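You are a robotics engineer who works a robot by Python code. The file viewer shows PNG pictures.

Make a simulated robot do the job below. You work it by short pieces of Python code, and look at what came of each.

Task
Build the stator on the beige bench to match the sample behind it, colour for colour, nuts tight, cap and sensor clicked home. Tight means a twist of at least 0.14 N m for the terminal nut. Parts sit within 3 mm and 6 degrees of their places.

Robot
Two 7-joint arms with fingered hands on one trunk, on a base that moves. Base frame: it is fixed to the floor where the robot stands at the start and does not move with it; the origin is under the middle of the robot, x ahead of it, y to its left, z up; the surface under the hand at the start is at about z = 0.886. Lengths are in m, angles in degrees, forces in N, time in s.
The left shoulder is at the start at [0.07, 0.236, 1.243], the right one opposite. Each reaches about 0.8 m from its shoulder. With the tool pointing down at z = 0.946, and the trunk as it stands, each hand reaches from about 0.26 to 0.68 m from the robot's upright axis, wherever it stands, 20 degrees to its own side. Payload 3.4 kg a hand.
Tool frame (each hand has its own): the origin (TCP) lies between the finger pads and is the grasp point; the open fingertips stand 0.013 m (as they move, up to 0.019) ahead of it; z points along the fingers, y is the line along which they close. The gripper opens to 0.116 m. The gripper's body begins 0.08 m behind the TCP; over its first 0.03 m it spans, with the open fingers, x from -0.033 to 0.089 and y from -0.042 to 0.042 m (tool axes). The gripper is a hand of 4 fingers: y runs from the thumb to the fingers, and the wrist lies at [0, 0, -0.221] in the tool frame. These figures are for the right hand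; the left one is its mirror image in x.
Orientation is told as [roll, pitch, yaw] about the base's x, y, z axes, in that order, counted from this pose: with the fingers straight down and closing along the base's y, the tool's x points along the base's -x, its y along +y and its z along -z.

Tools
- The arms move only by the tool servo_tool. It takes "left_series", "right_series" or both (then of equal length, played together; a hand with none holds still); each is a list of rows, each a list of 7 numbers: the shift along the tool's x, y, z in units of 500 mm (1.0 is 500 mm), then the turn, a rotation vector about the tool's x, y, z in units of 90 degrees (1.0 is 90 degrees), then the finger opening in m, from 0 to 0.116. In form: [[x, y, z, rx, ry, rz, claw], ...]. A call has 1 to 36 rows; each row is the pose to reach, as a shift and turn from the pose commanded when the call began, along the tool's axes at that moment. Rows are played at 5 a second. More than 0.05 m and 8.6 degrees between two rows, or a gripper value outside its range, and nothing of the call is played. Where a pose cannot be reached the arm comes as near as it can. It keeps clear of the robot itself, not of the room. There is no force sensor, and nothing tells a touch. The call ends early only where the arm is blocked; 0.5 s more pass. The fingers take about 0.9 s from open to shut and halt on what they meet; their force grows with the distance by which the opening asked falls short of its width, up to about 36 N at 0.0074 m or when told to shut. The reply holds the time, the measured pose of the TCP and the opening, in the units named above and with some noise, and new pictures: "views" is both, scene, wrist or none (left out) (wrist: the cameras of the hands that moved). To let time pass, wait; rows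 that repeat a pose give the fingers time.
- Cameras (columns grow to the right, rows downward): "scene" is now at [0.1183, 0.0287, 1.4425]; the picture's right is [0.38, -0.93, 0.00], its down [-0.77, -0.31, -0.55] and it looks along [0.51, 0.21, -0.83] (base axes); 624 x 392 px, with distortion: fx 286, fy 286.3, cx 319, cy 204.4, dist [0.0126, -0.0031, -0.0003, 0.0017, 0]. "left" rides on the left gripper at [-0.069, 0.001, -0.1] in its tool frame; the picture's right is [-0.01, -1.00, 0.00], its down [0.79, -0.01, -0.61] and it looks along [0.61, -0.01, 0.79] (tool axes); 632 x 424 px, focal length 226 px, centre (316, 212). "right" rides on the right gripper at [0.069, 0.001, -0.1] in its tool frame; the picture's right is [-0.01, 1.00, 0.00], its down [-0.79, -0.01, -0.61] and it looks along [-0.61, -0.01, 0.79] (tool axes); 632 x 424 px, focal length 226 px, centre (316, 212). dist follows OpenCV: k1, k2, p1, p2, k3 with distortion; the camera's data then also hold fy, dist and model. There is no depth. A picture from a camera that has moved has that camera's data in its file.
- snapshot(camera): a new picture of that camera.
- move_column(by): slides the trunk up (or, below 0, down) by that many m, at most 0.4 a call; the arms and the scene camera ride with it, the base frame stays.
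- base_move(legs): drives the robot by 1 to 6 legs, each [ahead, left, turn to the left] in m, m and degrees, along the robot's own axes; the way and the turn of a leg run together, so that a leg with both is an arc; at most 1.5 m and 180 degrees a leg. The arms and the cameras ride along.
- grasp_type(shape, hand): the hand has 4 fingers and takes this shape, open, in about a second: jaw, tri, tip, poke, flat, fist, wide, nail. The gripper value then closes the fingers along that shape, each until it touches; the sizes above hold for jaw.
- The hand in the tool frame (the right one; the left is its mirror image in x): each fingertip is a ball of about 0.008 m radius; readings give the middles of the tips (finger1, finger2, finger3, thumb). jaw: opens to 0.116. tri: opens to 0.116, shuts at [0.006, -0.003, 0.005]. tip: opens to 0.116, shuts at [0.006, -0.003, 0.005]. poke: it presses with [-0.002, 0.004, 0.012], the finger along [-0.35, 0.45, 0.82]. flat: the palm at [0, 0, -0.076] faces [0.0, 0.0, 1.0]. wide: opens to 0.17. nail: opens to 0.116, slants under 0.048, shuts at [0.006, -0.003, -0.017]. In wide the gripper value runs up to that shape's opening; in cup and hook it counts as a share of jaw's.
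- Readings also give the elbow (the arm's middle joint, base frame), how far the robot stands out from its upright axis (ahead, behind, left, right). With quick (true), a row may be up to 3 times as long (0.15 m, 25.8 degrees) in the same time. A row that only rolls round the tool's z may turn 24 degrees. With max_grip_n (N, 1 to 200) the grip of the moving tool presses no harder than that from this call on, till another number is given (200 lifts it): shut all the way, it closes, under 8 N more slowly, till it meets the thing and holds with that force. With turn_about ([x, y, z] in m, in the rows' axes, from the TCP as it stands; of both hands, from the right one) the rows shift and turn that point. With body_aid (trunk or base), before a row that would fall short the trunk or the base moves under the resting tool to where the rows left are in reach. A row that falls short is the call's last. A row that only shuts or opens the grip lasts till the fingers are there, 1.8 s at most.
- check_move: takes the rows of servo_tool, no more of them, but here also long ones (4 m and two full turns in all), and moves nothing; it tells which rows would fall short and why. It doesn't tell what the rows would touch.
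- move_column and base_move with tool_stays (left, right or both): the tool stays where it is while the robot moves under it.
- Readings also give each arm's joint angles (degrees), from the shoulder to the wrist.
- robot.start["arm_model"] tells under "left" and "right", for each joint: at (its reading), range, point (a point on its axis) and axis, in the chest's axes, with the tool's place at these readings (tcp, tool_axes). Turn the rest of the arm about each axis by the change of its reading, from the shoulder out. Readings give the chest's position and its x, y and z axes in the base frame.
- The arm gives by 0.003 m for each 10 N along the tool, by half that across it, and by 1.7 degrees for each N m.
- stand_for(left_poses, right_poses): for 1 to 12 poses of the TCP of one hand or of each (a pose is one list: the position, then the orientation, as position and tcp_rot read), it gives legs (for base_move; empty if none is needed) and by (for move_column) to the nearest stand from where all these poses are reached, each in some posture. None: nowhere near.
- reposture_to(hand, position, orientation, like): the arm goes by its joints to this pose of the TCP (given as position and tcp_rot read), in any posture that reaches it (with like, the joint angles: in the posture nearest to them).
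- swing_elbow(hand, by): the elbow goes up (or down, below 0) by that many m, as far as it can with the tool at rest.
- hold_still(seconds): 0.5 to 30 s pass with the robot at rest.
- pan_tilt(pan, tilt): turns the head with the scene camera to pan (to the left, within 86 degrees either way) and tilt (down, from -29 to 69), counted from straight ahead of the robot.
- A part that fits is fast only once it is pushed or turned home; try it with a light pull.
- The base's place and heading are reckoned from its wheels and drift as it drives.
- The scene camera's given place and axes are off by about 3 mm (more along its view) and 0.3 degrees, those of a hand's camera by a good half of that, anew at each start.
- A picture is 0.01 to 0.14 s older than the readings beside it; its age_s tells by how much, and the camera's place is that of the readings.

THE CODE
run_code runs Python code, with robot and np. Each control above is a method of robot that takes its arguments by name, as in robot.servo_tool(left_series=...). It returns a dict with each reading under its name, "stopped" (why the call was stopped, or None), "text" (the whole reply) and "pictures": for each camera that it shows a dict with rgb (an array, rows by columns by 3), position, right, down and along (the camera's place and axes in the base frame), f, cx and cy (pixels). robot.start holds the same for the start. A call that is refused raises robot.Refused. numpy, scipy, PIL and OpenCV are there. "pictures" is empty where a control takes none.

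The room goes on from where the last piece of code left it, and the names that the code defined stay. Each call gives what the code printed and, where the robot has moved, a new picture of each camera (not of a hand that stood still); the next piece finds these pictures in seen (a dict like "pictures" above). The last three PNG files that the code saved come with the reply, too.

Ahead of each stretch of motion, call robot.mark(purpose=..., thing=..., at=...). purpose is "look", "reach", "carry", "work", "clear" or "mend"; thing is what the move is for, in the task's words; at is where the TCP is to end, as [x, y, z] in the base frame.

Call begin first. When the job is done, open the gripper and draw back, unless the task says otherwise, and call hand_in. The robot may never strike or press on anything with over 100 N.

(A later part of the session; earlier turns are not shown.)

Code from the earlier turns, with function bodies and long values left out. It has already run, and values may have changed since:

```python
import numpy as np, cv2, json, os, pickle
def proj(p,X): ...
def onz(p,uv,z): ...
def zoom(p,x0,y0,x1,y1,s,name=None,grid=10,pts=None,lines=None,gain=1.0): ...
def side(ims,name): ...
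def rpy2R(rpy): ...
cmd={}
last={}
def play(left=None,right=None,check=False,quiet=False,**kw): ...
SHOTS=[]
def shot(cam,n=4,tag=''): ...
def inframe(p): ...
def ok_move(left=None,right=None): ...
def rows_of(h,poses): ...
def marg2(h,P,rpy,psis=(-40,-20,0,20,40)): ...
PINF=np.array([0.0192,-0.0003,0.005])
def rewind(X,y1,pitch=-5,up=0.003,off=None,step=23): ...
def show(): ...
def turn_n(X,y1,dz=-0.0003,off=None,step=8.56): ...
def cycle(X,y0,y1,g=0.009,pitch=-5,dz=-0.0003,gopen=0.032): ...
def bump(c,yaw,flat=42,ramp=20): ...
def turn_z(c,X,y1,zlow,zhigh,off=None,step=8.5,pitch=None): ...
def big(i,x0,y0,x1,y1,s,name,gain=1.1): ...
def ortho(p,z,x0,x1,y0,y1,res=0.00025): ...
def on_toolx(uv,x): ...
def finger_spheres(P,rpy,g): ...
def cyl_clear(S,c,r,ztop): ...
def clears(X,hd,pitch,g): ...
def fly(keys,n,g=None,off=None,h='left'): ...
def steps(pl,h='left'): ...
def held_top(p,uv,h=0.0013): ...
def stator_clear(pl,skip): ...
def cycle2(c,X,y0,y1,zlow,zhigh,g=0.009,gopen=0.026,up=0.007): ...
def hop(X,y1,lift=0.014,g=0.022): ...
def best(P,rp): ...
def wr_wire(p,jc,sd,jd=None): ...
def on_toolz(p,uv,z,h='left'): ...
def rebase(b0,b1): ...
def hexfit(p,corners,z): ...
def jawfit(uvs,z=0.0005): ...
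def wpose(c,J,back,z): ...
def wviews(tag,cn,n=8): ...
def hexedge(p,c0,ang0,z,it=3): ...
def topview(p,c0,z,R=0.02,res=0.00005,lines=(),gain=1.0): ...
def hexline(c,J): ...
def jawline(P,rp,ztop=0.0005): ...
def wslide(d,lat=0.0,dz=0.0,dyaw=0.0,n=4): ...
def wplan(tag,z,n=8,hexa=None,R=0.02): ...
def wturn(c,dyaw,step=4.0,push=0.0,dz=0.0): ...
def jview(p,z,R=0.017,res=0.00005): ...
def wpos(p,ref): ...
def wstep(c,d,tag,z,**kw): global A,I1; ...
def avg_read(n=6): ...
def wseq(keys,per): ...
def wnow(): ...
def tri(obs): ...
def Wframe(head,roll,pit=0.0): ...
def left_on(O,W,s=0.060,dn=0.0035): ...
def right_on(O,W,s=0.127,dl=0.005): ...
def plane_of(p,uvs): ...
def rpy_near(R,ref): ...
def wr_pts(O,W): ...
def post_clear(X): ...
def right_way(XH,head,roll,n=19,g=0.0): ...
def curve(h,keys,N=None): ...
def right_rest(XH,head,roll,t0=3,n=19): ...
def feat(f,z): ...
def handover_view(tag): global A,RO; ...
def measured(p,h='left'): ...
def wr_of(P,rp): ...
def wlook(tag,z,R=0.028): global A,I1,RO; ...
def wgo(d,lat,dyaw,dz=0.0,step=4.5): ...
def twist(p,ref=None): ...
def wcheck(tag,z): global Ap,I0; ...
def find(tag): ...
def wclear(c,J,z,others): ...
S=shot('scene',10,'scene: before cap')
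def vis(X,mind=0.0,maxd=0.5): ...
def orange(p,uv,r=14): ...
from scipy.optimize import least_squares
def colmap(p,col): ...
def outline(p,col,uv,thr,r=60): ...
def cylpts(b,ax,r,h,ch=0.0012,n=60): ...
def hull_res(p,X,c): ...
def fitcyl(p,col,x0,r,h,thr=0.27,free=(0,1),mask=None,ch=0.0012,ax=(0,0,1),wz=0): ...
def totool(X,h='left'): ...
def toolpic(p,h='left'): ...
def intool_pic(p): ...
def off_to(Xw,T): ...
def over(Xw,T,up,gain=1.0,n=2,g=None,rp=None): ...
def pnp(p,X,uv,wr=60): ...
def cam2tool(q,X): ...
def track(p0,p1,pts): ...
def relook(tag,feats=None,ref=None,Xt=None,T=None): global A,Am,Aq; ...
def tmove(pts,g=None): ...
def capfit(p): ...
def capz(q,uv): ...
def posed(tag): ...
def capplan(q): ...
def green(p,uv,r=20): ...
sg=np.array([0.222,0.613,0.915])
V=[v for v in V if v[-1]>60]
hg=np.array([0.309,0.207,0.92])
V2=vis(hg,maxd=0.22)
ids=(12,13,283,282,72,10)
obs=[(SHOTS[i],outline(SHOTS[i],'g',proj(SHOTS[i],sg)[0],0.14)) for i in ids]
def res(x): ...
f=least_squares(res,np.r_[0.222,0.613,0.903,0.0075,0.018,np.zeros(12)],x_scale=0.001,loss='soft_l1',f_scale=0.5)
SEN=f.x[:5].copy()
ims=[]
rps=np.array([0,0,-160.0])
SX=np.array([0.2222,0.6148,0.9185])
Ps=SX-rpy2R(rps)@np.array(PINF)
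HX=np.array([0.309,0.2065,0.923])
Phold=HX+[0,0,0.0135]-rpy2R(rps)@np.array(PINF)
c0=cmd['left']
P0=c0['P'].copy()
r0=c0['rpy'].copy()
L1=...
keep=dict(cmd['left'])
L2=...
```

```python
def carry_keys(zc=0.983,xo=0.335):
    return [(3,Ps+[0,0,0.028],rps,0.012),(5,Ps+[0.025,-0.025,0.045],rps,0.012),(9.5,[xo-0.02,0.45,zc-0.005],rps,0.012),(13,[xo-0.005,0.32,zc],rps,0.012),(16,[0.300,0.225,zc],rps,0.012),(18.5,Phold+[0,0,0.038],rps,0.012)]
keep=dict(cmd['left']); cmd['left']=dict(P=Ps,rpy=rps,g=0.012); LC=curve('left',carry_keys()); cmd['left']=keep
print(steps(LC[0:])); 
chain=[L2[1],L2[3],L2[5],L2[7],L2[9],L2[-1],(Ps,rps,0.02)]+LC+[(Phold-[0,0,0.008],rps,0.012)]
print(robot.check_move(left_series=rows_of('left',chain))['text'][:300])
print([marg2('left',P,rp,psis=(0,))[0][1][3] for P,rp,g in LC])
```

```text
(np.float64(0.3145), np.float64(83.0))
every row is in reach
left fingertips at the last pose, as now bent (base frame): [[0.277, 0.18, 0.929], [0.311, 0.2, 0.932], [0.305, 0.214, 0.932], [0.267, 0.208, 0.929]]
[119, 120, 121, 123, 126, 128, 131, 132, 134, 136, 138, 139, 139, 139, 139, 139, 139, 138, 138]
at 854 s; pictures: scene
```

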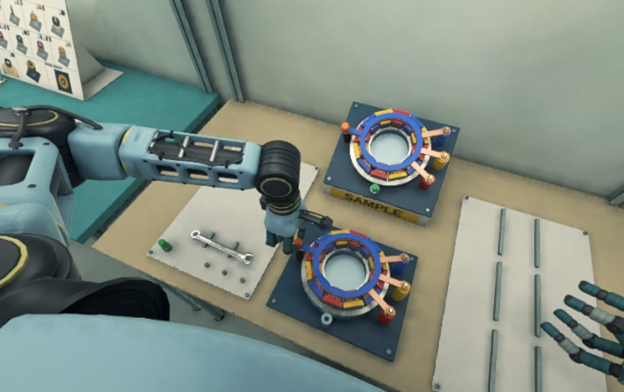

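```python
keep=dict(cmd['left']); cmd['left']=dict(P=L1[-1][0],rpy=L1[-1][1],g=0.027)
L2=curve('left',[(2,P0+[-0.022,0.045,0.026],r0+[0,0,-15],0.027),(8.5,Ps+[0.03,-0.06,0.052],rps+[0,0,19],0.027),(12.6,Ps+[0,0,0.024],rps,0.027)])
cmd['left']=keep; print(steps(L1+L2)); ok_move(L1+L2)
robot.mark(purpose='clear',thing='cap',at=L1[-1][0].tolist()); r=play(L1)
A=inframe(shot('left',6,'cap done')); zoom(A,270,90,362,200,7,grid=10).save('b.png')
robot.mark(purpose='reach',thing='sensor',at=Ps.tolist()); r=play(L2)
A=inframe(shot('left',8,'hover sensor')); Am=measured(A); zoom(A,265,150,365,260,8,grid=10).save('a.png')
for fr_ in ((0,1),(0,1,3,4)):
    x,e,c=fitcyl(intool_pic(A),'g',[-0.019,0,-0.0425],0.0078,0.0208,thr=0.14,free=fr_,ch=0.0015); print((x*1000).round(1),round(e,2))
print(np.array(last['left_fingertips'])*1000)
```

```text
(np.float64(0.0348), np.float64(8.2))
left t 855.0 pos [0.3844, 0.3629, 0.9987] rot [-0.1, 0.2, -79.1] gap 0.0261 | cmd [0.3853 0.3627 0.9981] [  0.   0. -79.] q [67.7, 62.3, -88.8, 128.5, 70.2, -82.3, 65.1] chestz 1.3297  
left t 858.9 pos [0.2046, 0.6083, 0.9487] rot [-0.3, -0.2, -160.1] gap 0.0261 | cmd [0.2043 0.608  0.9475] [   0.    0. -160.] q [59.2, 112.1, -100.1, 121.4, 78.1, -51.5, -71.0] chestz 1.3313  
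[-17.9  -1.  -42.5   7.8  20.8] 0.51
[-17.7  -1.  -42.5   7.4  21.1] 0.18
[[-19.5  21.5   4.9]
 [ 19.3  21.    4.3]
 [ 19.9 -20.    4. ]
 [-19.2 -21.9   5.6]]
at 859 s; pictures: scene, left, b.png, a.png
```

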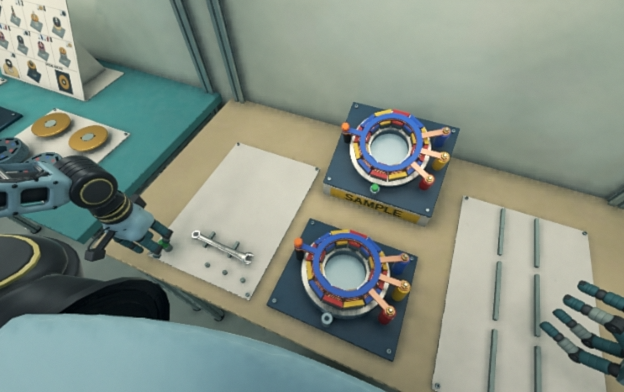

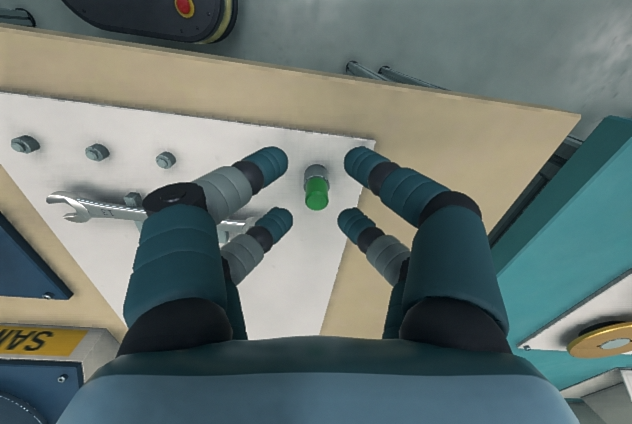

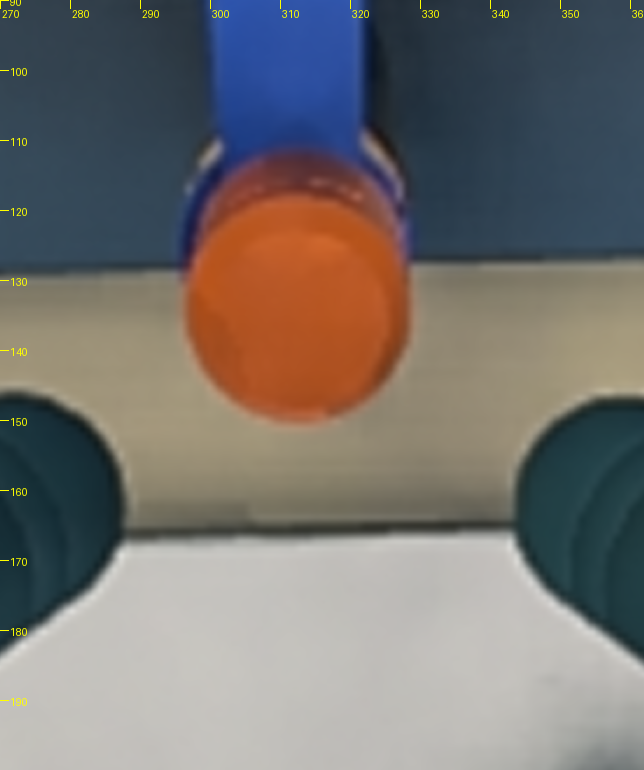

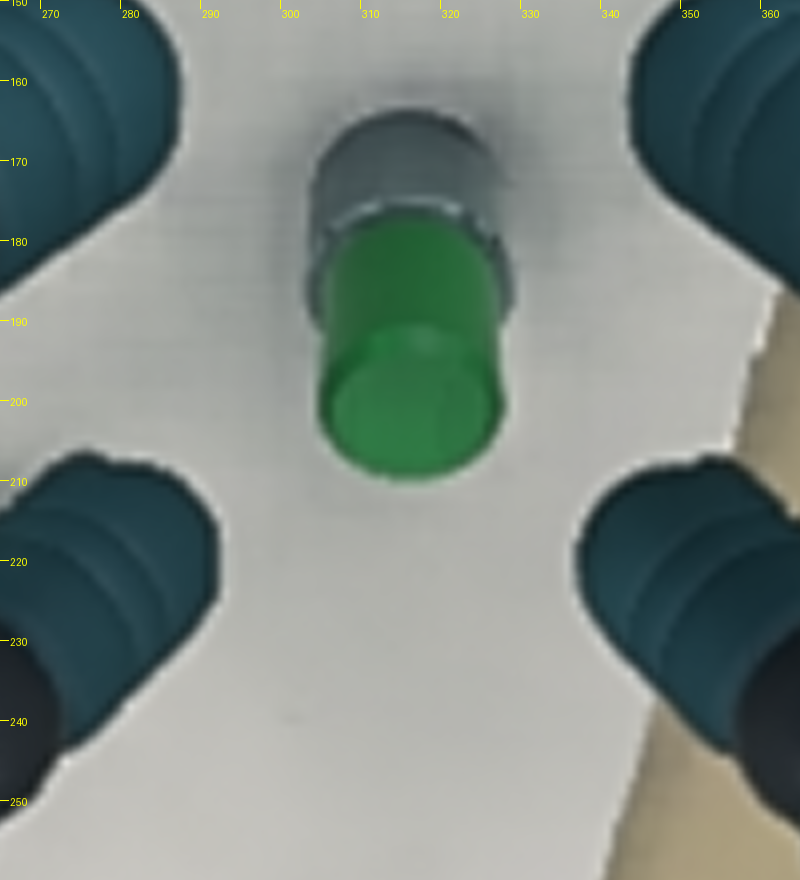

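```python
L=tmove([(-0.0007,-0.0005,0.005),(-0.001,-0.0007,0.013),(-0.001,-0.0007,0.020),(-0.001,-0.0007,0.0235,0.023),(-0.001,-0.0007,0.0245,0.023)]); ok_move(L); r=play(L)
A=inframe(shot('left',8,'around sensor')); zoom(A,265,150,365,260,8,grid=10).save('a.png')
for fr_ in ((0,1),(0,1,2)):
    x,e,c=fitcyl(intool_pic(A),'g',[-0.019,0,-0.0185],0.0074,0.0211,thr=0.14,free=fr_,ch=0.0015); print((x*1000).round(1),round(e,2))
print(np.array(last['left_fingertips'])*1000)
```

```text
left t 860.2 pos [0.2033, 0.6084, 0.9259] rot [-0.3, -0.2, -160.1] gap 0.0227 | cmd [0.2031 0.6083 0.923 ] [   0.    0. -160.] q [57.6, 108.8, -102.6, 118.6, 76.1, -47.6, -69.4] chestz 1.3313  
[-17.3  -0.7 -18.5   7.4  21.1] 0.31
[-16.9  -0.7 -18.1   7.4  21.1] 0.3
[[-19.2  19.    5. ]
 [ 19.3  19.7   5.2]
 [ 18.9 -18.5   4.7]
 [-19.1 -20.    5. ]]
at 860 s; pictures: scene, left, a.png
```

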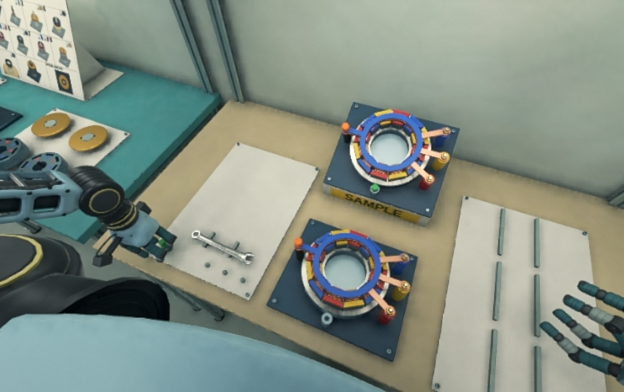

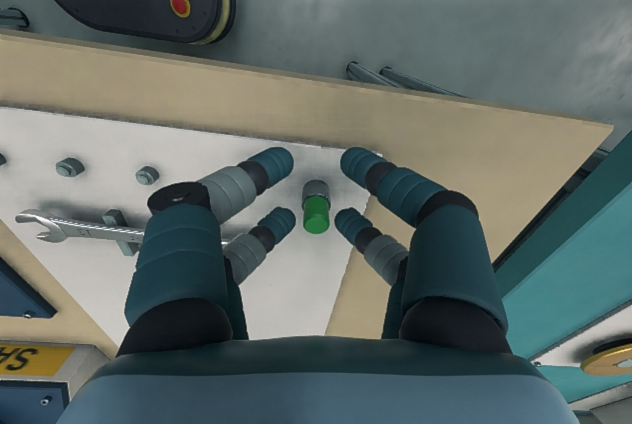

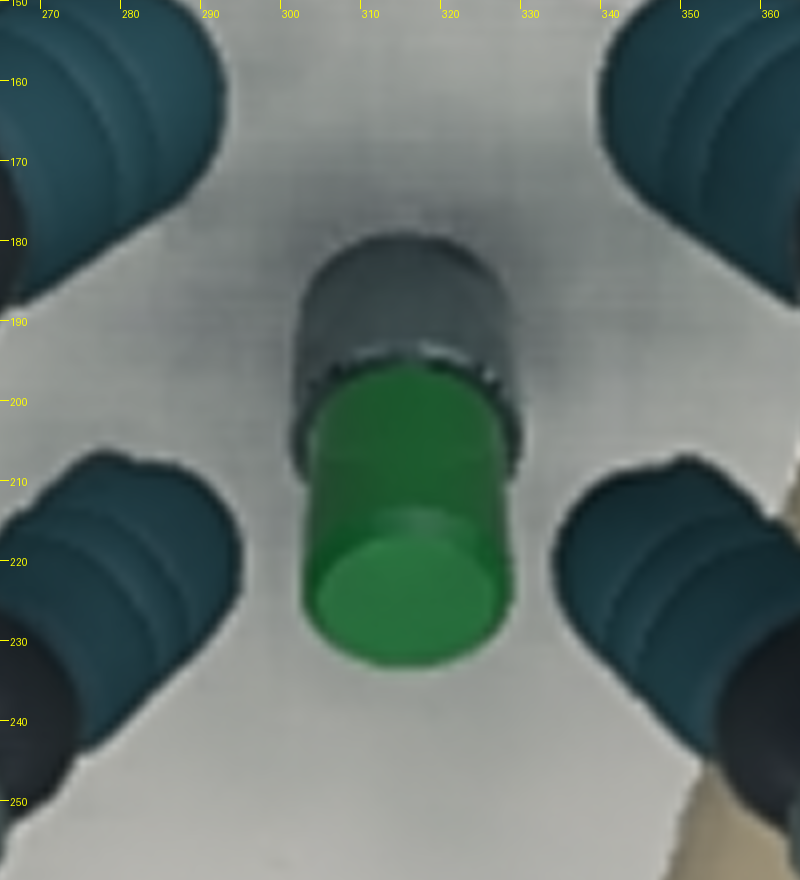

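```python
L=tmove([(-0.0003,-0.0005,0.0015,0.019),(-0.0003,-0.0005,0.0015,0.010)]); r=play(L,max_grip_n=6); print(np.array(last['left_fingertips'])*1000)
A0=inframe(shot('left',8,'sensor pinched'))
L=tmove([(0,0,-0.004),(0,0,-0.011),(0,0,-0.019),(0,0,-0.027),(0,0,-0.031)]); ok_move(L)
robot.mark(purpose='carry',thing='sensor',at=Phold.tolist()); r=play(L); print(np.array(last['left_fingertips'])*1000)
A=inframe(shot('left',10,'sensor lifted')); side([zoom(A0,285,150,347,245,10,grid=5),zoom(A,285,150,347,245,10,grid=5)],'a.png')
S=shot('scene',8,'scene: sensor lifted'); zoom(S,115,200,195,265,10,grid=10).save('b.png')
```

```text
left t 861.6 pos [0.2019, 0.6076, 0.9231] rot [-0.3, -0.2, -160.1] gap 0.0121 | cmd [0.2026 0.6086 0.9215] [   0.    0. -160.] q [57.5, 108.5, -102.9, 118.2, 75.9, -47.1, -69.3] chestz 1.3313  
[[-18.9   6.2   1.7]
 [ 18.9  13.    4.1]
 [ 19.  -14.5   3.8]
 [-19.6  -8.5   2.6]]
left t 863.1 pos [0.202, 0.6084, 0.9547] rot [-0.3, -0.2, -160.1] gap 0.0122 | cmd [0.2026 0.6086 0.9525] [   0.    0. -160.] q [59.0, 113.6, -99.0, 122.4, 78.9, -52.3, -71.8] chestz 1.3287  
[[-18.9   6.2   1.7]
 [ 18.9  13.    4.1]
 [ 19.  -14.5   3.8]
 [-19.6  -8.5   2.6]]
at 863 s; pictures: scene, left, a.png, b.png
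```

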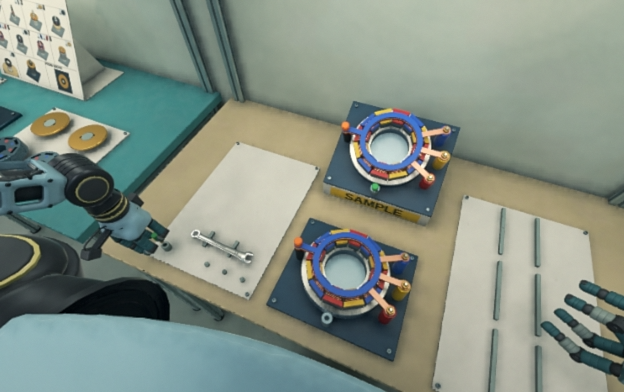

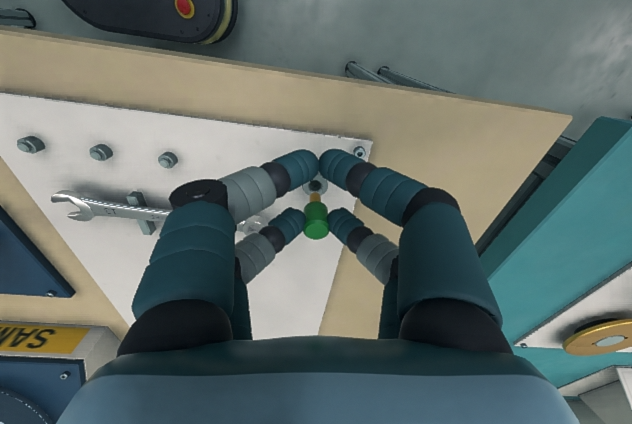

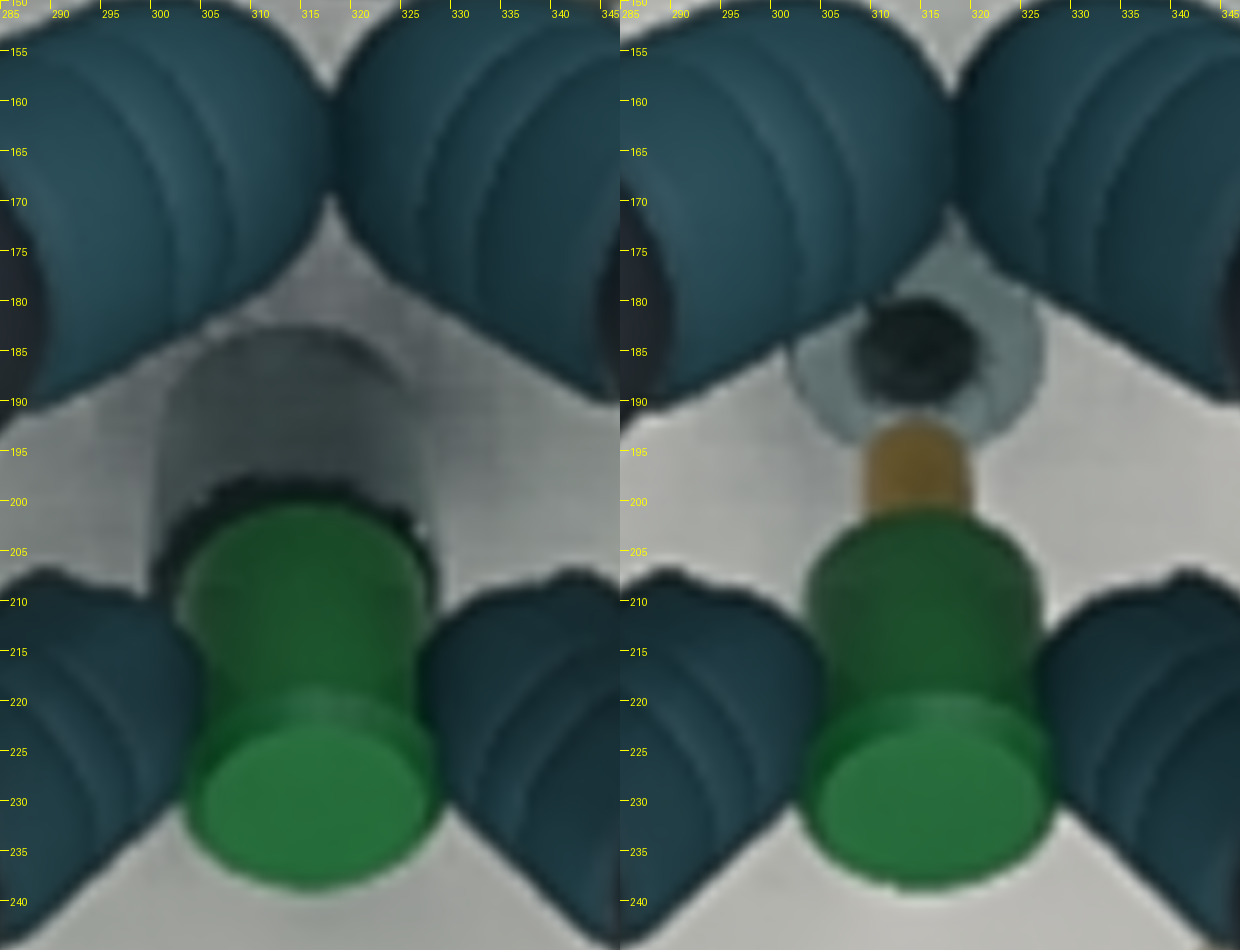

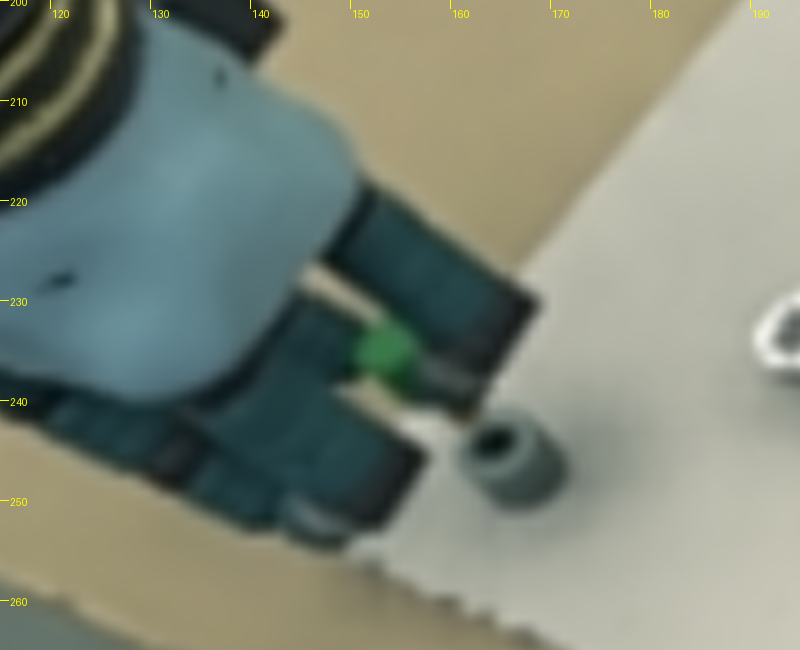

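```python
def senfit(p,zb=None):
    q=intool_pic(p); out=[]
    for z in ((-0.0155,-0.017,-0.0185) if zb is None else (zb,)):
        x,e,c=fitcyl(q,'g',[-0.019,0,z],0.0074,0.0211,thr=0.14,free=(0,1),ch=0.0015,mask=lambda c:(c[:,1]<211)|(c[:,1]>230)); print((x*1000).round(1),round(e,2)); out.append(x)
    return out
xs=senfit(A)
for x in xs:
    q=intool_pic(A)
    for Ls in (0.014,0.016,0.018,0.02):
        uv=proj(q,cylpts(x[:3]-[0,0,Ls],[0,0,1],0.0036,Ls,ch=0.0)[:60]); print(round(x[2]*1000,1),Ls,uv[:,1].min().round(1),uv[:,0].min().round(1),uv[:,0].max().round(1),end=' | ')
    print()
for z in (0.046,0.0475,0.049,0.0505): print(z,on_toolz(None,(314.6,185),z).round(4))
print('holder',tri([(SHOTS[319],(209.7,47)),(SHOTS[332],(123.7,154.7)),(SHOTS[37],(259.2,18.5)),(find('red 56'),(141,172.5))]))
```

```text
[-19.4  -0.6 -15.5   7.4  21.1] 0.8
[-20.6  -0.6 -17.    7.4  21.1] 0.6
[-21.9  -0.5 -18.5   7.4  21.1] 0.44
-15.5 0.014 193.0 310.6 321.0 | -15.5 0.016 191.4 310.6 320.9 | -15.5 0.018 189.9 310.7 320.9 | -15.5 0.02 188.4 310.7 320.8 | 
-17.0 0.014 193.4 310.6 320.8 | -17.0 0.016 191.8 310.6 320.8 | -17.0 0.018 190.3 310.7 320.7 | -17.0 0.02 188.8 310.7 320.7 | 
-18.5 0.014 193.8 310.6 320.7 | -18.5 0.016 192.2 310.6 320.7 | -18.5 0.018 190.7 310.7 320.6 | -18.5 0.02 189.2 310.7 320.6 | 
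0.046 [0.0193 0.0003 0.046 ]
0.0475 [0.0202 0.0003 0.0475]
0.049 [0.0211 0.0003 0.049 ]
0.0505 [0.022  0.0003 0.0505]
holder (array([0.3055, 0.206 , 0.9231]), [[1.5, 0.2], [2.8, 0.8], [1.8, -0.7], [-1.9, 1.4]])
at 863 s; pictures: none, as the robot has not moved
```

```python
SENT=np.array([0.0203,0.0002,0.0328]); HX=np.array([0.3075,0.2062,0.923]); Phold=HX-rpy2R(rps)@SENT; c0=cmd['left']
L=curve('left',[(2,c0['P']+[0.022,-0.022,0.012],rps,0.010),(6.5,[0.312,0.45,0.975],rps,0.010),(10,[0.322,0.32,0.977],rps,0.010),(13,[0.297,0.225,0.975],rps,0.010),(15.6,Phold+[0,0,0.009],rps,0.010)]); print(steps(L))
tips=[P+rpy2R(rp)@SENT for P,rp,g in L]; print([round(1000*min(np.hypot(t[0]-0.417,t[1]-0.23)-0.069-0.008,np.hypot(t[0]-0.3914,t[1]-0.339)-0.02)) for t in tips])
ok_move(L); r=play(L)
A=inframe(shot('left',10,'sensor over holder')); zoom(A,285,150,347,245,10,grid=5,gain=1.2).save('a.png'); senfit(A,-0.0168); print(np.array(last['left_fingertips'])*1000)
```

```text
(np.float64(0.0415), np.float64(0.0))
[292, 274, 247, 210, 169, 130, 96, 63, 37, 32, 24, 19, 24, 29, 34, 35]
left t 867.4 pos [0.2874, 0.1988, 0.9652] rot [-0.2, 0.0, -160.0] gap 0.0122 | cmd [0.2884 0.1994 0.9648] [   0.    0. -160.] q [56.5, 33.4, -98.5, 136.2, 51.2, -92.4, 20.7] chestz 1.33  
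[-21.3  -0.4 -16.8   7.4  21.1] 0.68
[[-18.9   6.2   1.7]
 [ 18.9  13.    4.1]
 [ 19.  -14.5   3.8]
 [-19.6  -8.5   2.6]]
at 867 s; pictures: scene, left, a.png
```

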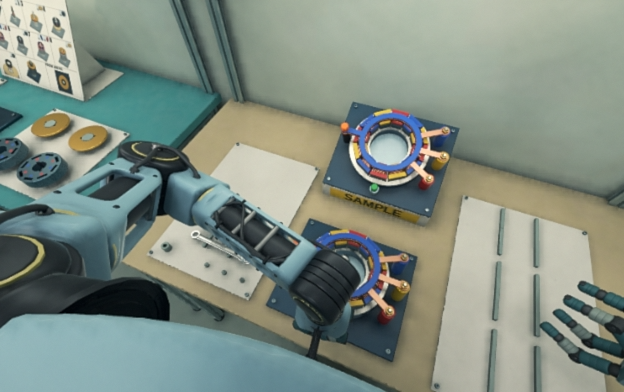

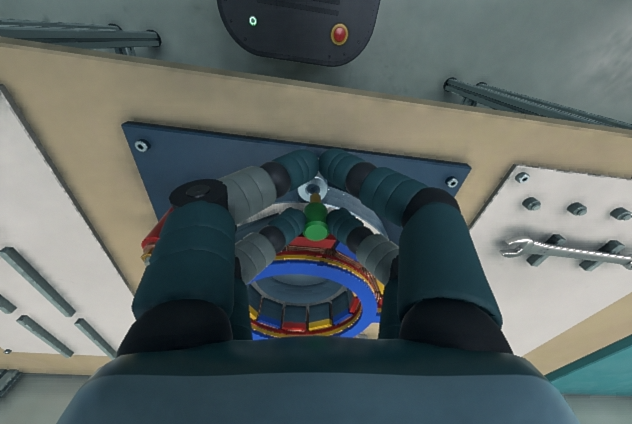

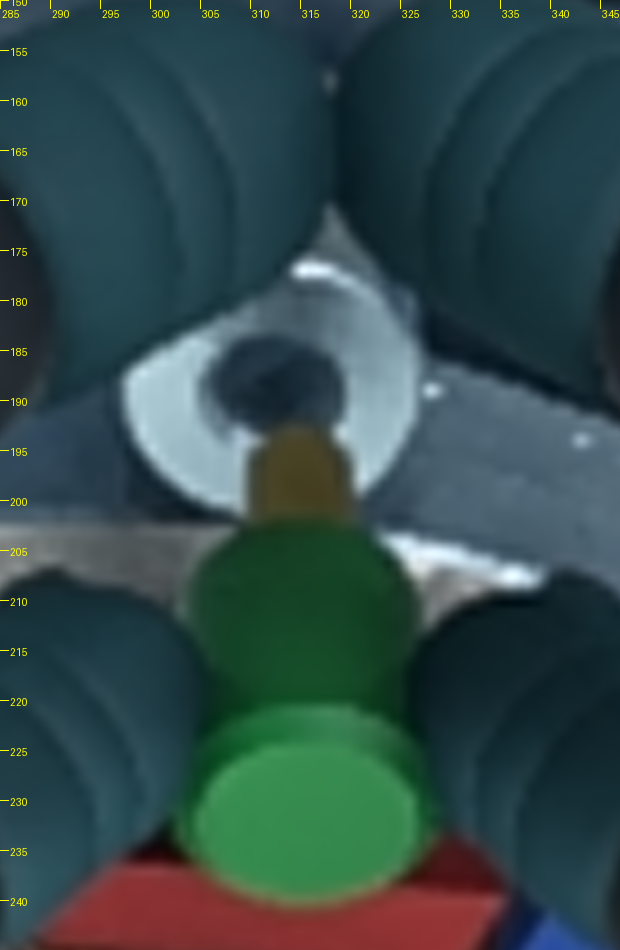

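```python
h=on_toolz(None,(312.1,189.5),0.042); print(h.round(4),'outer dia',(on_toolz(None,(297.3,189.5),0.042)-on_toolz(None,(327,189.5),0.042))[1].round(4),'hole',(on_toolz(None,(304.7,189.5),0.042)-on_toolz(None,(319.5,189.5),0.042))[1].round(4))
tip=on_toolz(None,(315,192.4),0.0328)+[0.0036,0,0]; print('tip',tip.round(4))
SENT=np.array([tip[0],tip[1],0.0328]); d=h-SENT; print(d.round(4))
L=tmove([(d[0]*0.7,d[1]*0.7,0.002),(d[0],d[1],0.0052),(d[0],d[1],0.007)]); ok_move(L); Ap=A; r=play(L)
A=inframe(shot('left',10,'sensor at holder')); side([zoom(q,285,165,347,245,10,grid=5,gain=1.2) for q in (Ap,A)],'a.png')
```

```text
[0.0208 0.0021 0.042 ] outer dia 0.022 hole 0.011
tip [ 0.021  -0.      0.0328]
[-0.0002  0.0022  0.0092]
left t 868.5 pos [0.2881, 0.1989, 0.9586] rot [-0.2, 0.0, -160.0] gap 0.0122 | cmd [0.2889 0.1973 0.9578] [   0.    0. -160.] q [56.0, 32.9, -99.1, 135.0, 50.3, -91.8, 20.5] chestz 1.33
at 868 s; pictures: scene, left, a.png
```

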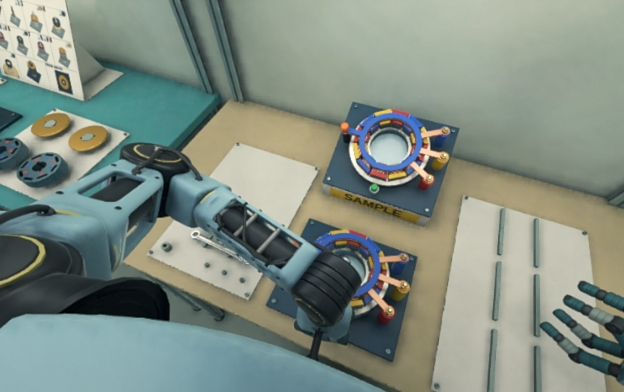

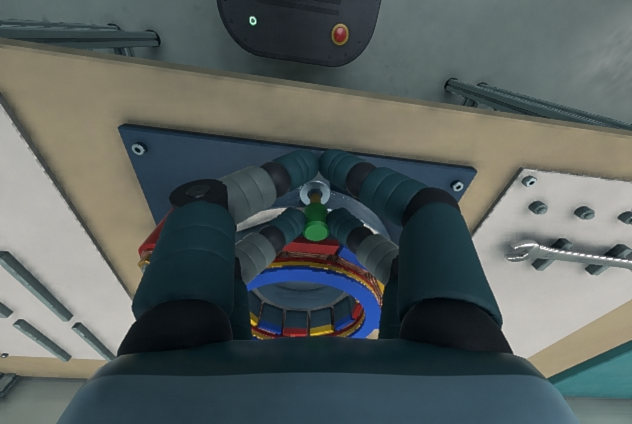

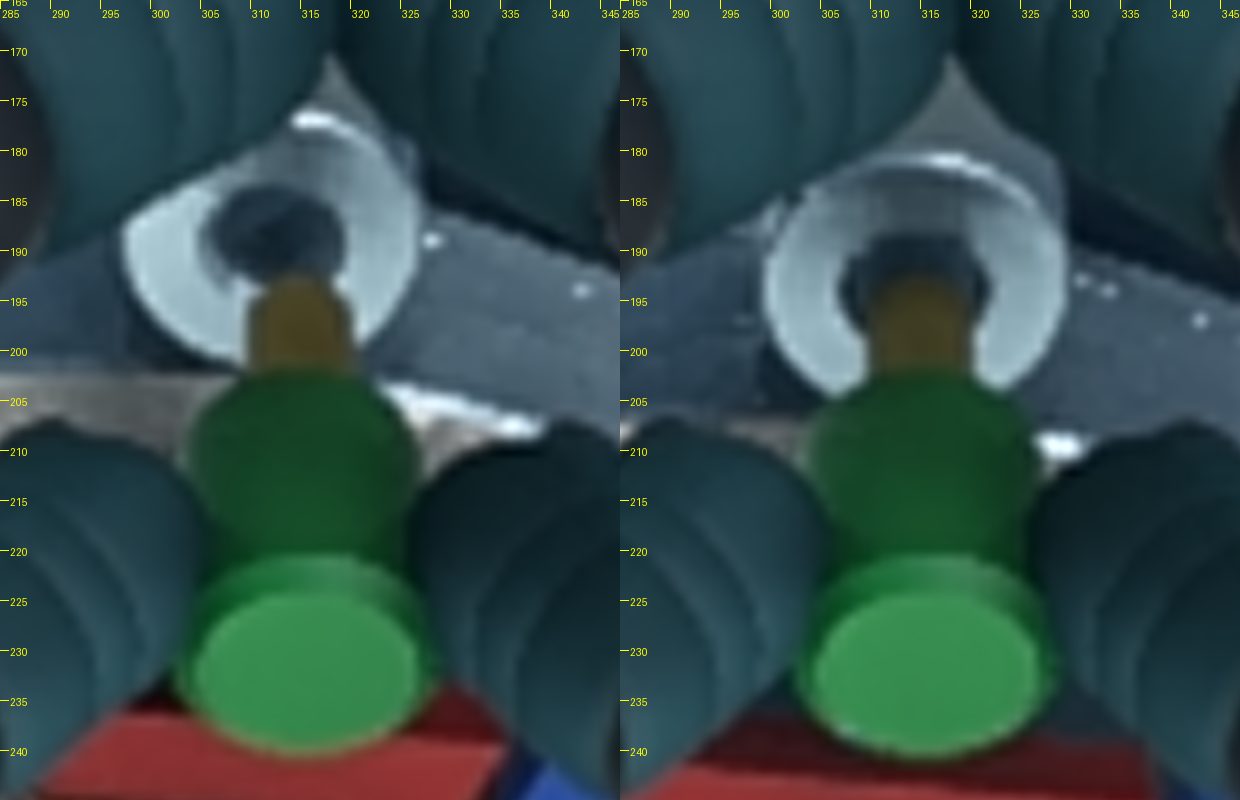

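```python
L=tmove([(-0.0003,0.0003,0.0015),(-0.0004,0.0003,0.004),(-0.0004,0.0003,0.007),(-0.0004,0.0003,0.0085)]); ok_move(L); Ap=A; r=play(L)
A=inframe(shot('left',10,'sensor entered')); side([zoom(q,285,165,347,245,10,grid=5,gain=1.2) for q in (Ap,A)],'a.png')
```

```text
left t 869.5 pos [0.2879, 0.1981, 0.9524] rot [-0.2, 0.0, -160.0] gap 0.0126 | cmd [0.2886 0.1969 0.9493] [   0.    0. -160.] q [55.4, 32.9, -99.8, 134.2, 49.3, -91.0, 20.1] chestz 1.33
at 870 s; pictures: scene, left, a.png
```

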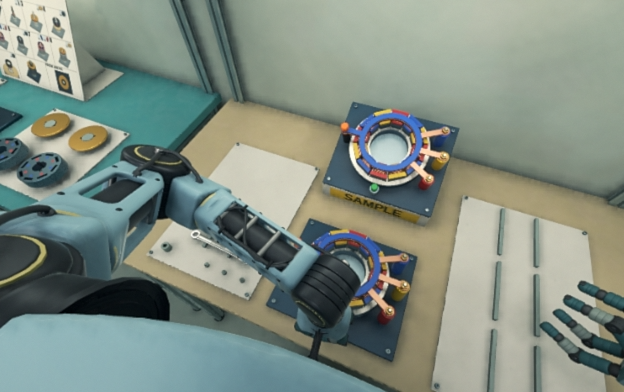

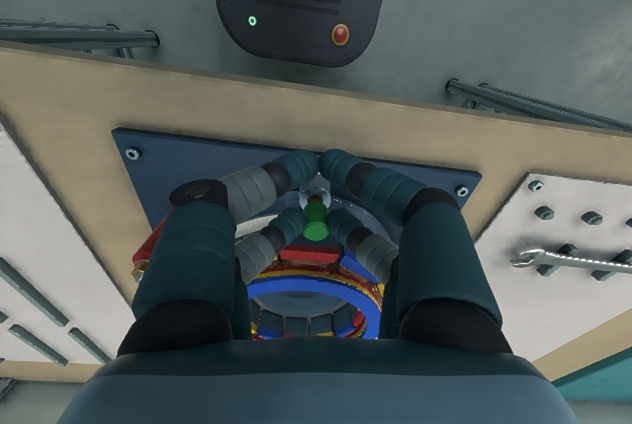

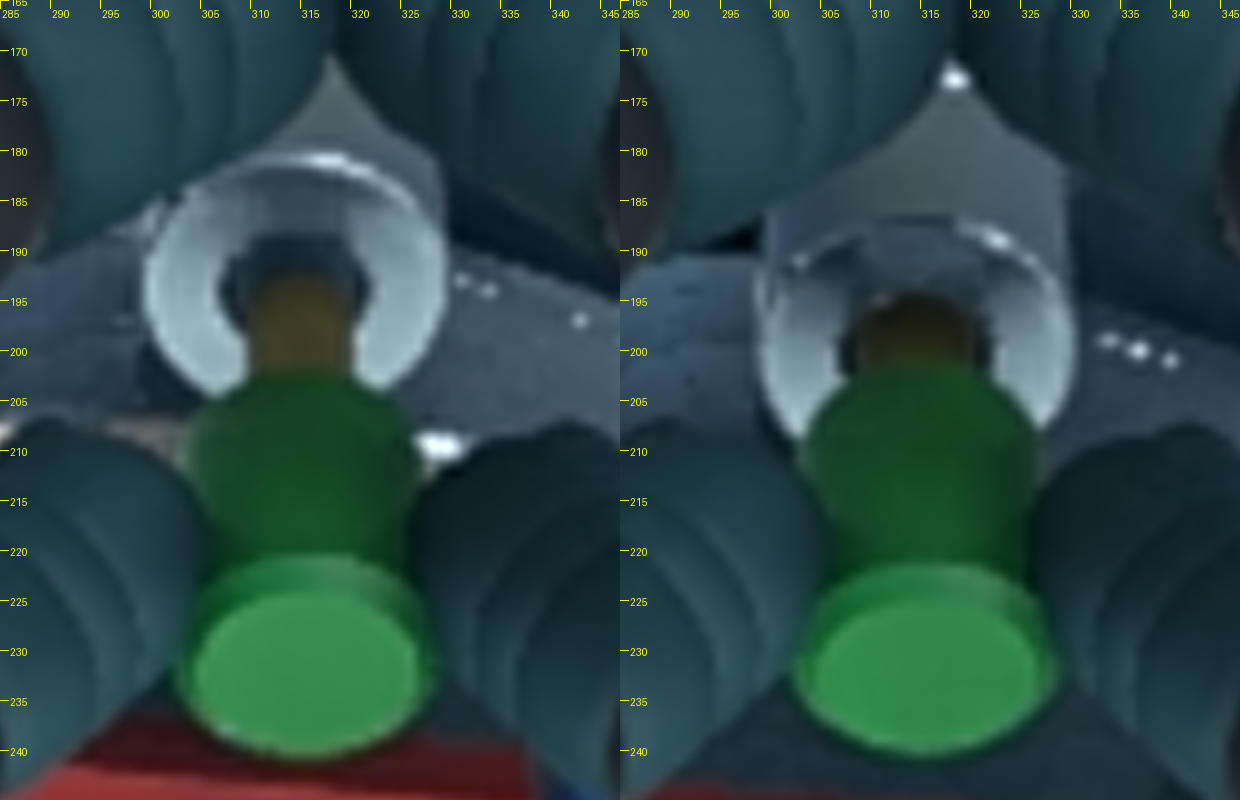

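```python
L=tmove([(0,0,0.002),(0,0,0.005),(0,0,0.008),(0,0,0.011),(0,0,0.0125)]); ok_move(L); Ap=A
robot.mark(purpose='work',thing='sensor',at=L[-1][0].tolist()); r=play(L)
A=inframe(shot('left',10,'sensor pushed')); side([zoom(q,285,165,347,245,10,grid=5,gain=1.5) for q in (Ap,A)],'a.png'); print(np.array(last['left_fingertips'])*1000)
```

```text
left t 871.0 pos [0.2858, 0.1976, 0.9407] rot [-0.1, 0.4, -160.2] gap 0.0129 | cmd [0.2886 0.1969 0.9368] [   0.    0. -160.] q [54.4, 32.8, -101.1, 132.8, 47.2, -89.6, 19.7] chestz 1.3306  
[[-18.9   6.2   1.7]
 [ 18.6  12.6   3.1]
 [ 19.  -12.8   3. ]
 [-19.6  -8.5   2.6]]
at 871 s; pictures: scene, left, a.png
```

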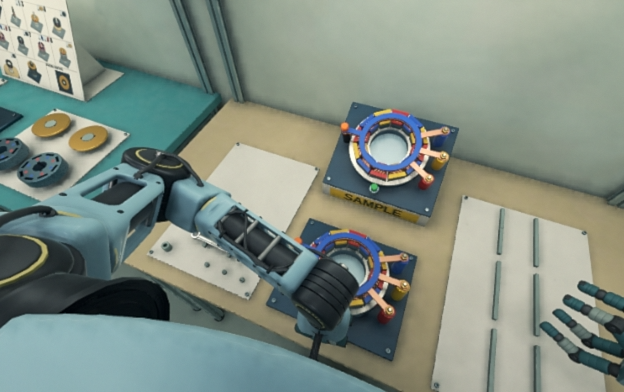

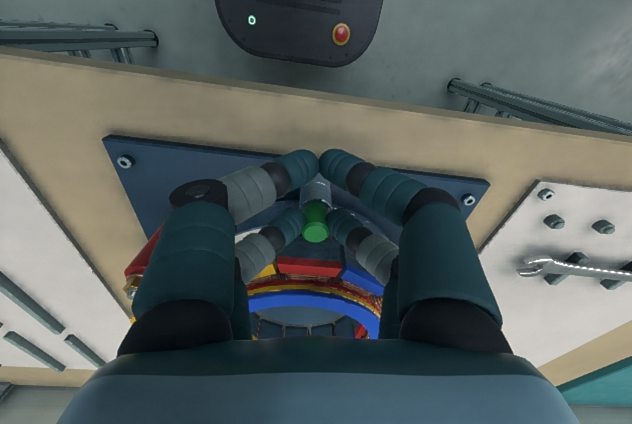

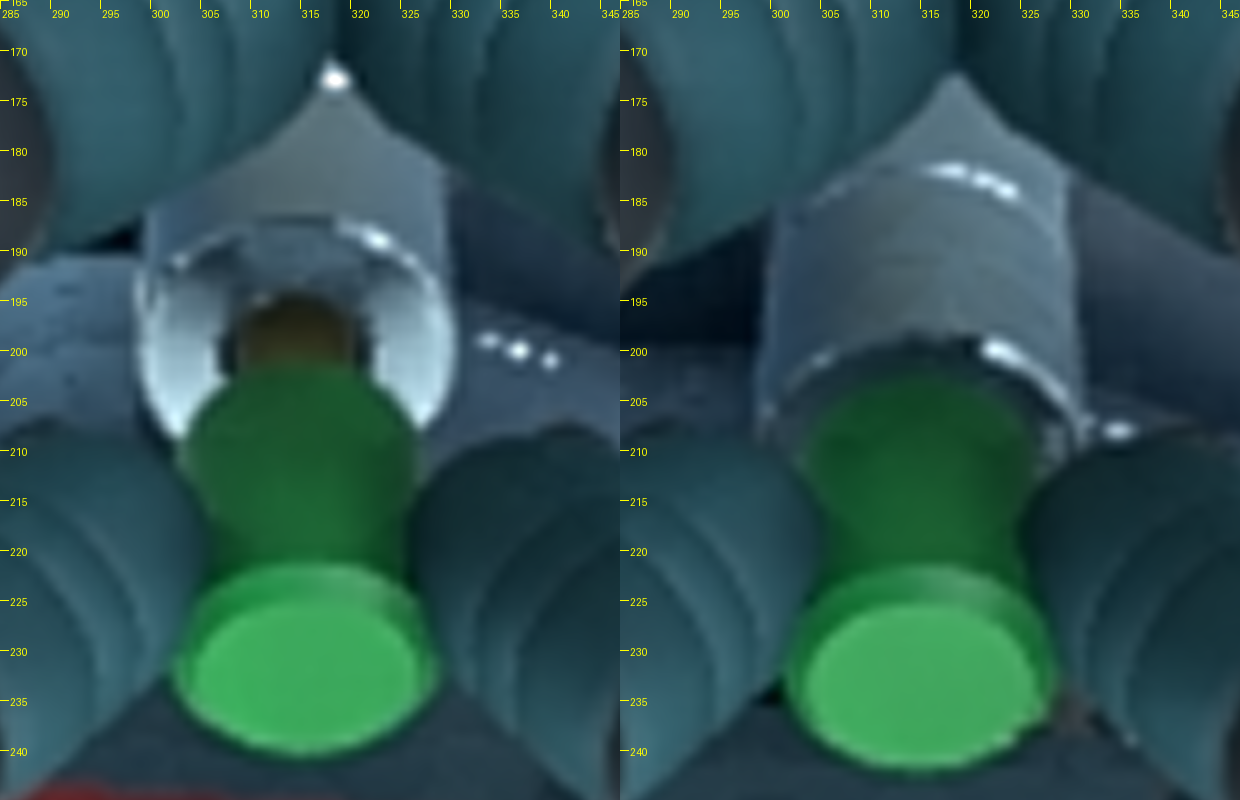

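```python
L=tmove([(0,0,0.0,0.006),(0,0,0.0015,0.006),(0,0,0.003,0.006),(0,0,0.0045,0.006),(0,0,0.005,0.006)]); ok_move(L); Ap=A; r=play(L,max_grip_n=12)
A=inframe(shot('left',10,'sensor pressed')); side([zoom(q,285,165,347,250,10,grid=5,gain=1.5) for q in (Ap,A)],'a.png'); print(np.array(last['left_fingertips'])*1000)
```

```text
left t 877.0 pos [0.2852, 0.1965, 0.9396] rot [-0.1, 0.7, -160.2] gap 0.013 | cmd [0.2886 0.1969 0.9318] [   0.    0. -160.] q [54.3, 32.8, -101.3, 132.8, 46.6, -89.5, 19.8] chestz 1.3306  
[[-18.9   4.    1.2]
 [ 18.7  11.2   2.9]
 [ 19.  -12.8   3. ]
 [-19.1  -6.9   1.7]]
at 882 s; pictures: scene, a.png
```

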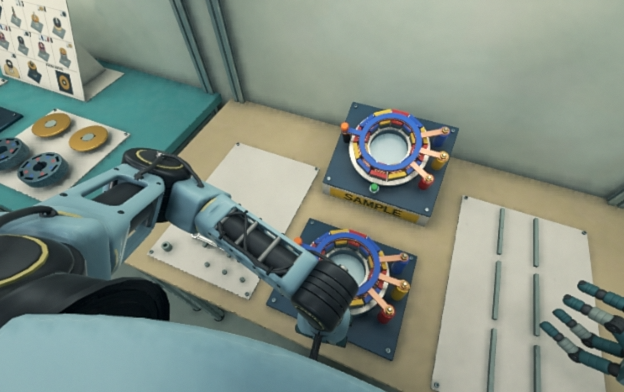

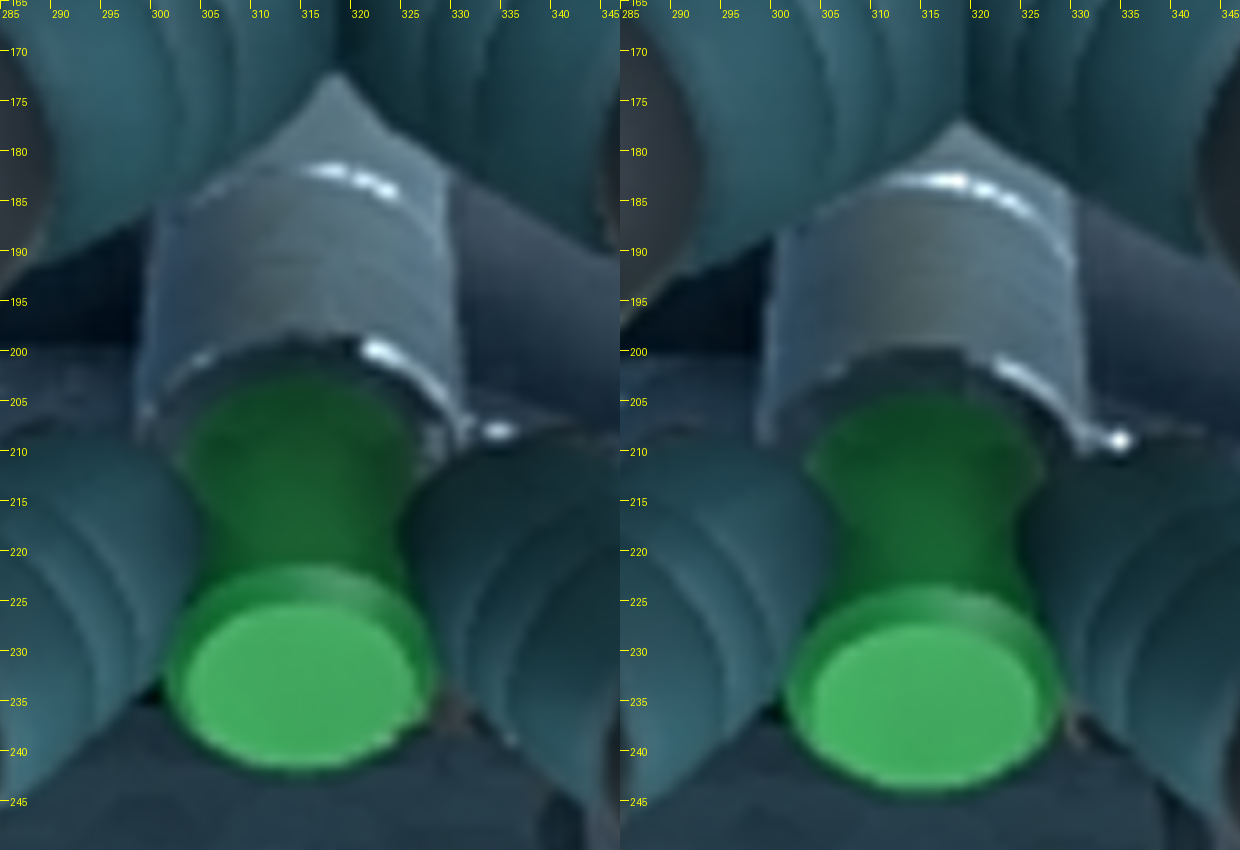

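```python
L=tmove([(0,0,-0.003,0.009),(0,0,-0.007,0.009),(0,0,-0.0105,0.009),(0,0,-0.0125,0.009)]); ok_move(L); Ap=A
robot.mark(purpose='work',thing='sensor',at=L[-1][0].tolist()); r=play(L,max_grip_n=5)
A=inframe(shot('left',8,'sensor pulled')); side([zoom(q,285,165,347,250,10,grid=5,gain=1.5) for q in (Ap,A)],'a.png'); print(np.array(last['left_fingertips'])*1000)
```

```text
left t 885.5 pos [0.2869, 0.1968, 0.9432] rot [-0.4, -0.1, -160.3] gap 0.0135 | cmd [0.2886 0.1969 0.9443] [   0.    0. -160.] q [54.6, 32.9, -100.5, 133.1, 48.2, -90.1, 19.6] chestz 1.3304  
[[-18.8   7.9   1.7]
 [ 19.   14.1   3.8]
 [ 19.2 -14.2   4.5]
 [-18.8  -9.9   3. ]]
at 885 s; pictures: scene, left, a.png
```

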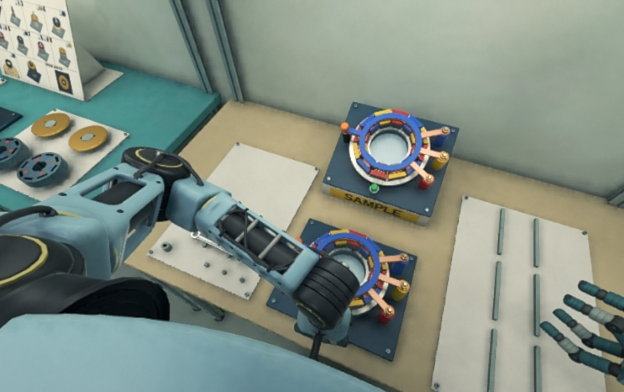

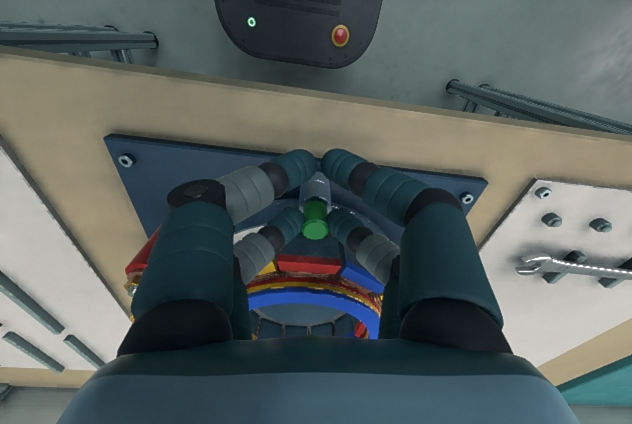

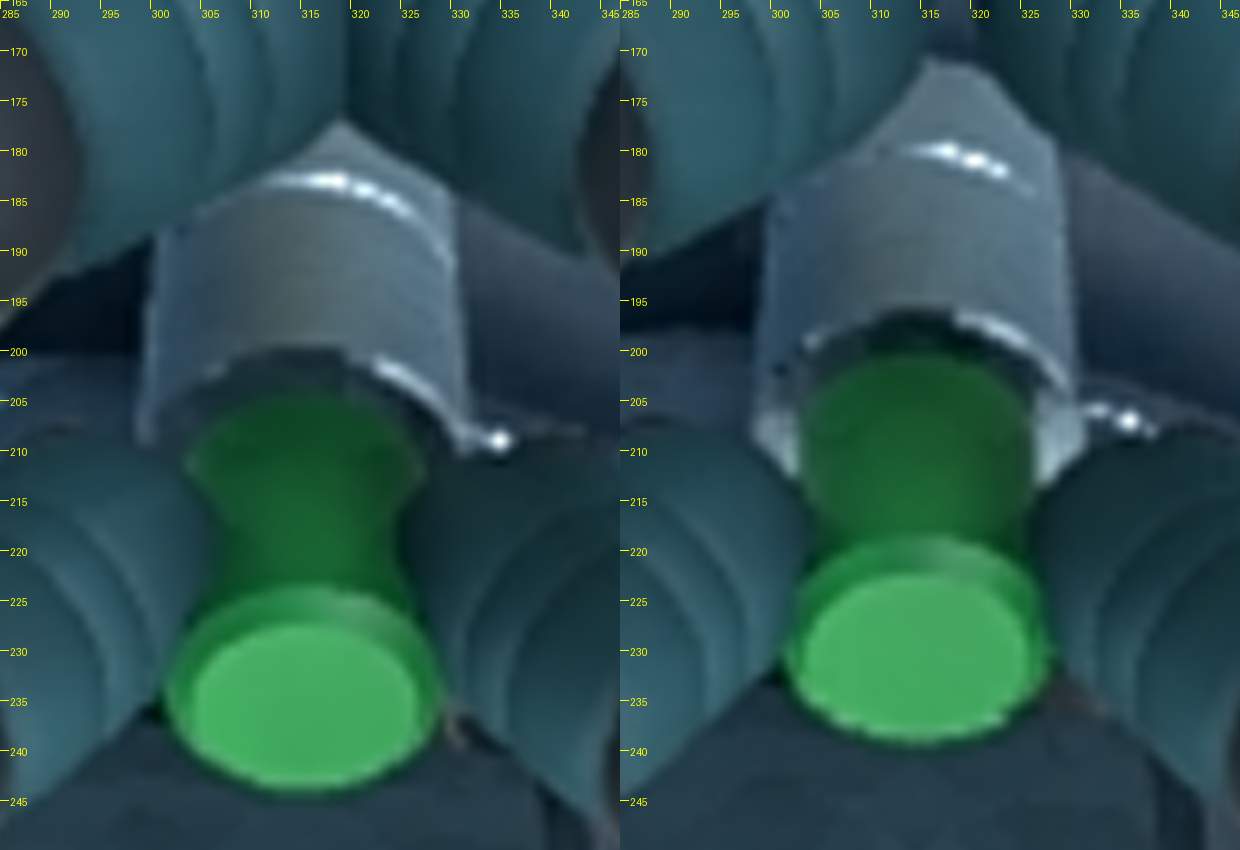

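```python
L=tmove([(0,0,-0.0015,0.009),(0,0,-0.0025,0.009)]); ok_move(L); Ap=A; r=play(L)
A=inframe(shot('left',8,'sensor pulled 2')); side([zoom(q,285,165,347,250,10,grid=5,gain=1.5) for q in (Ap,A)],'a.png'); print(np.array(last['left_fingertips'])*1000)
```

```text
left t 886.2 pos [0.2876, 0.1972, 0.9483] rot [-0.4, -0.1, -160.2] gap 0.0135 | cmd [0.2886 0.1969 0.9468] [   0.    0. -160.] q [54.8, 32.9, -100.1, 133.5, 48.7, -90.5, 19.7] chestz 1.3306  
[[-18.8   7.9   1.7]
 [ 19.   14.1   3.8]
 [ 19.2 -14.2   4.5]
 [-18.8  -9.9   3. ]]
at 886 s; pictures: scene, left, a.png
```

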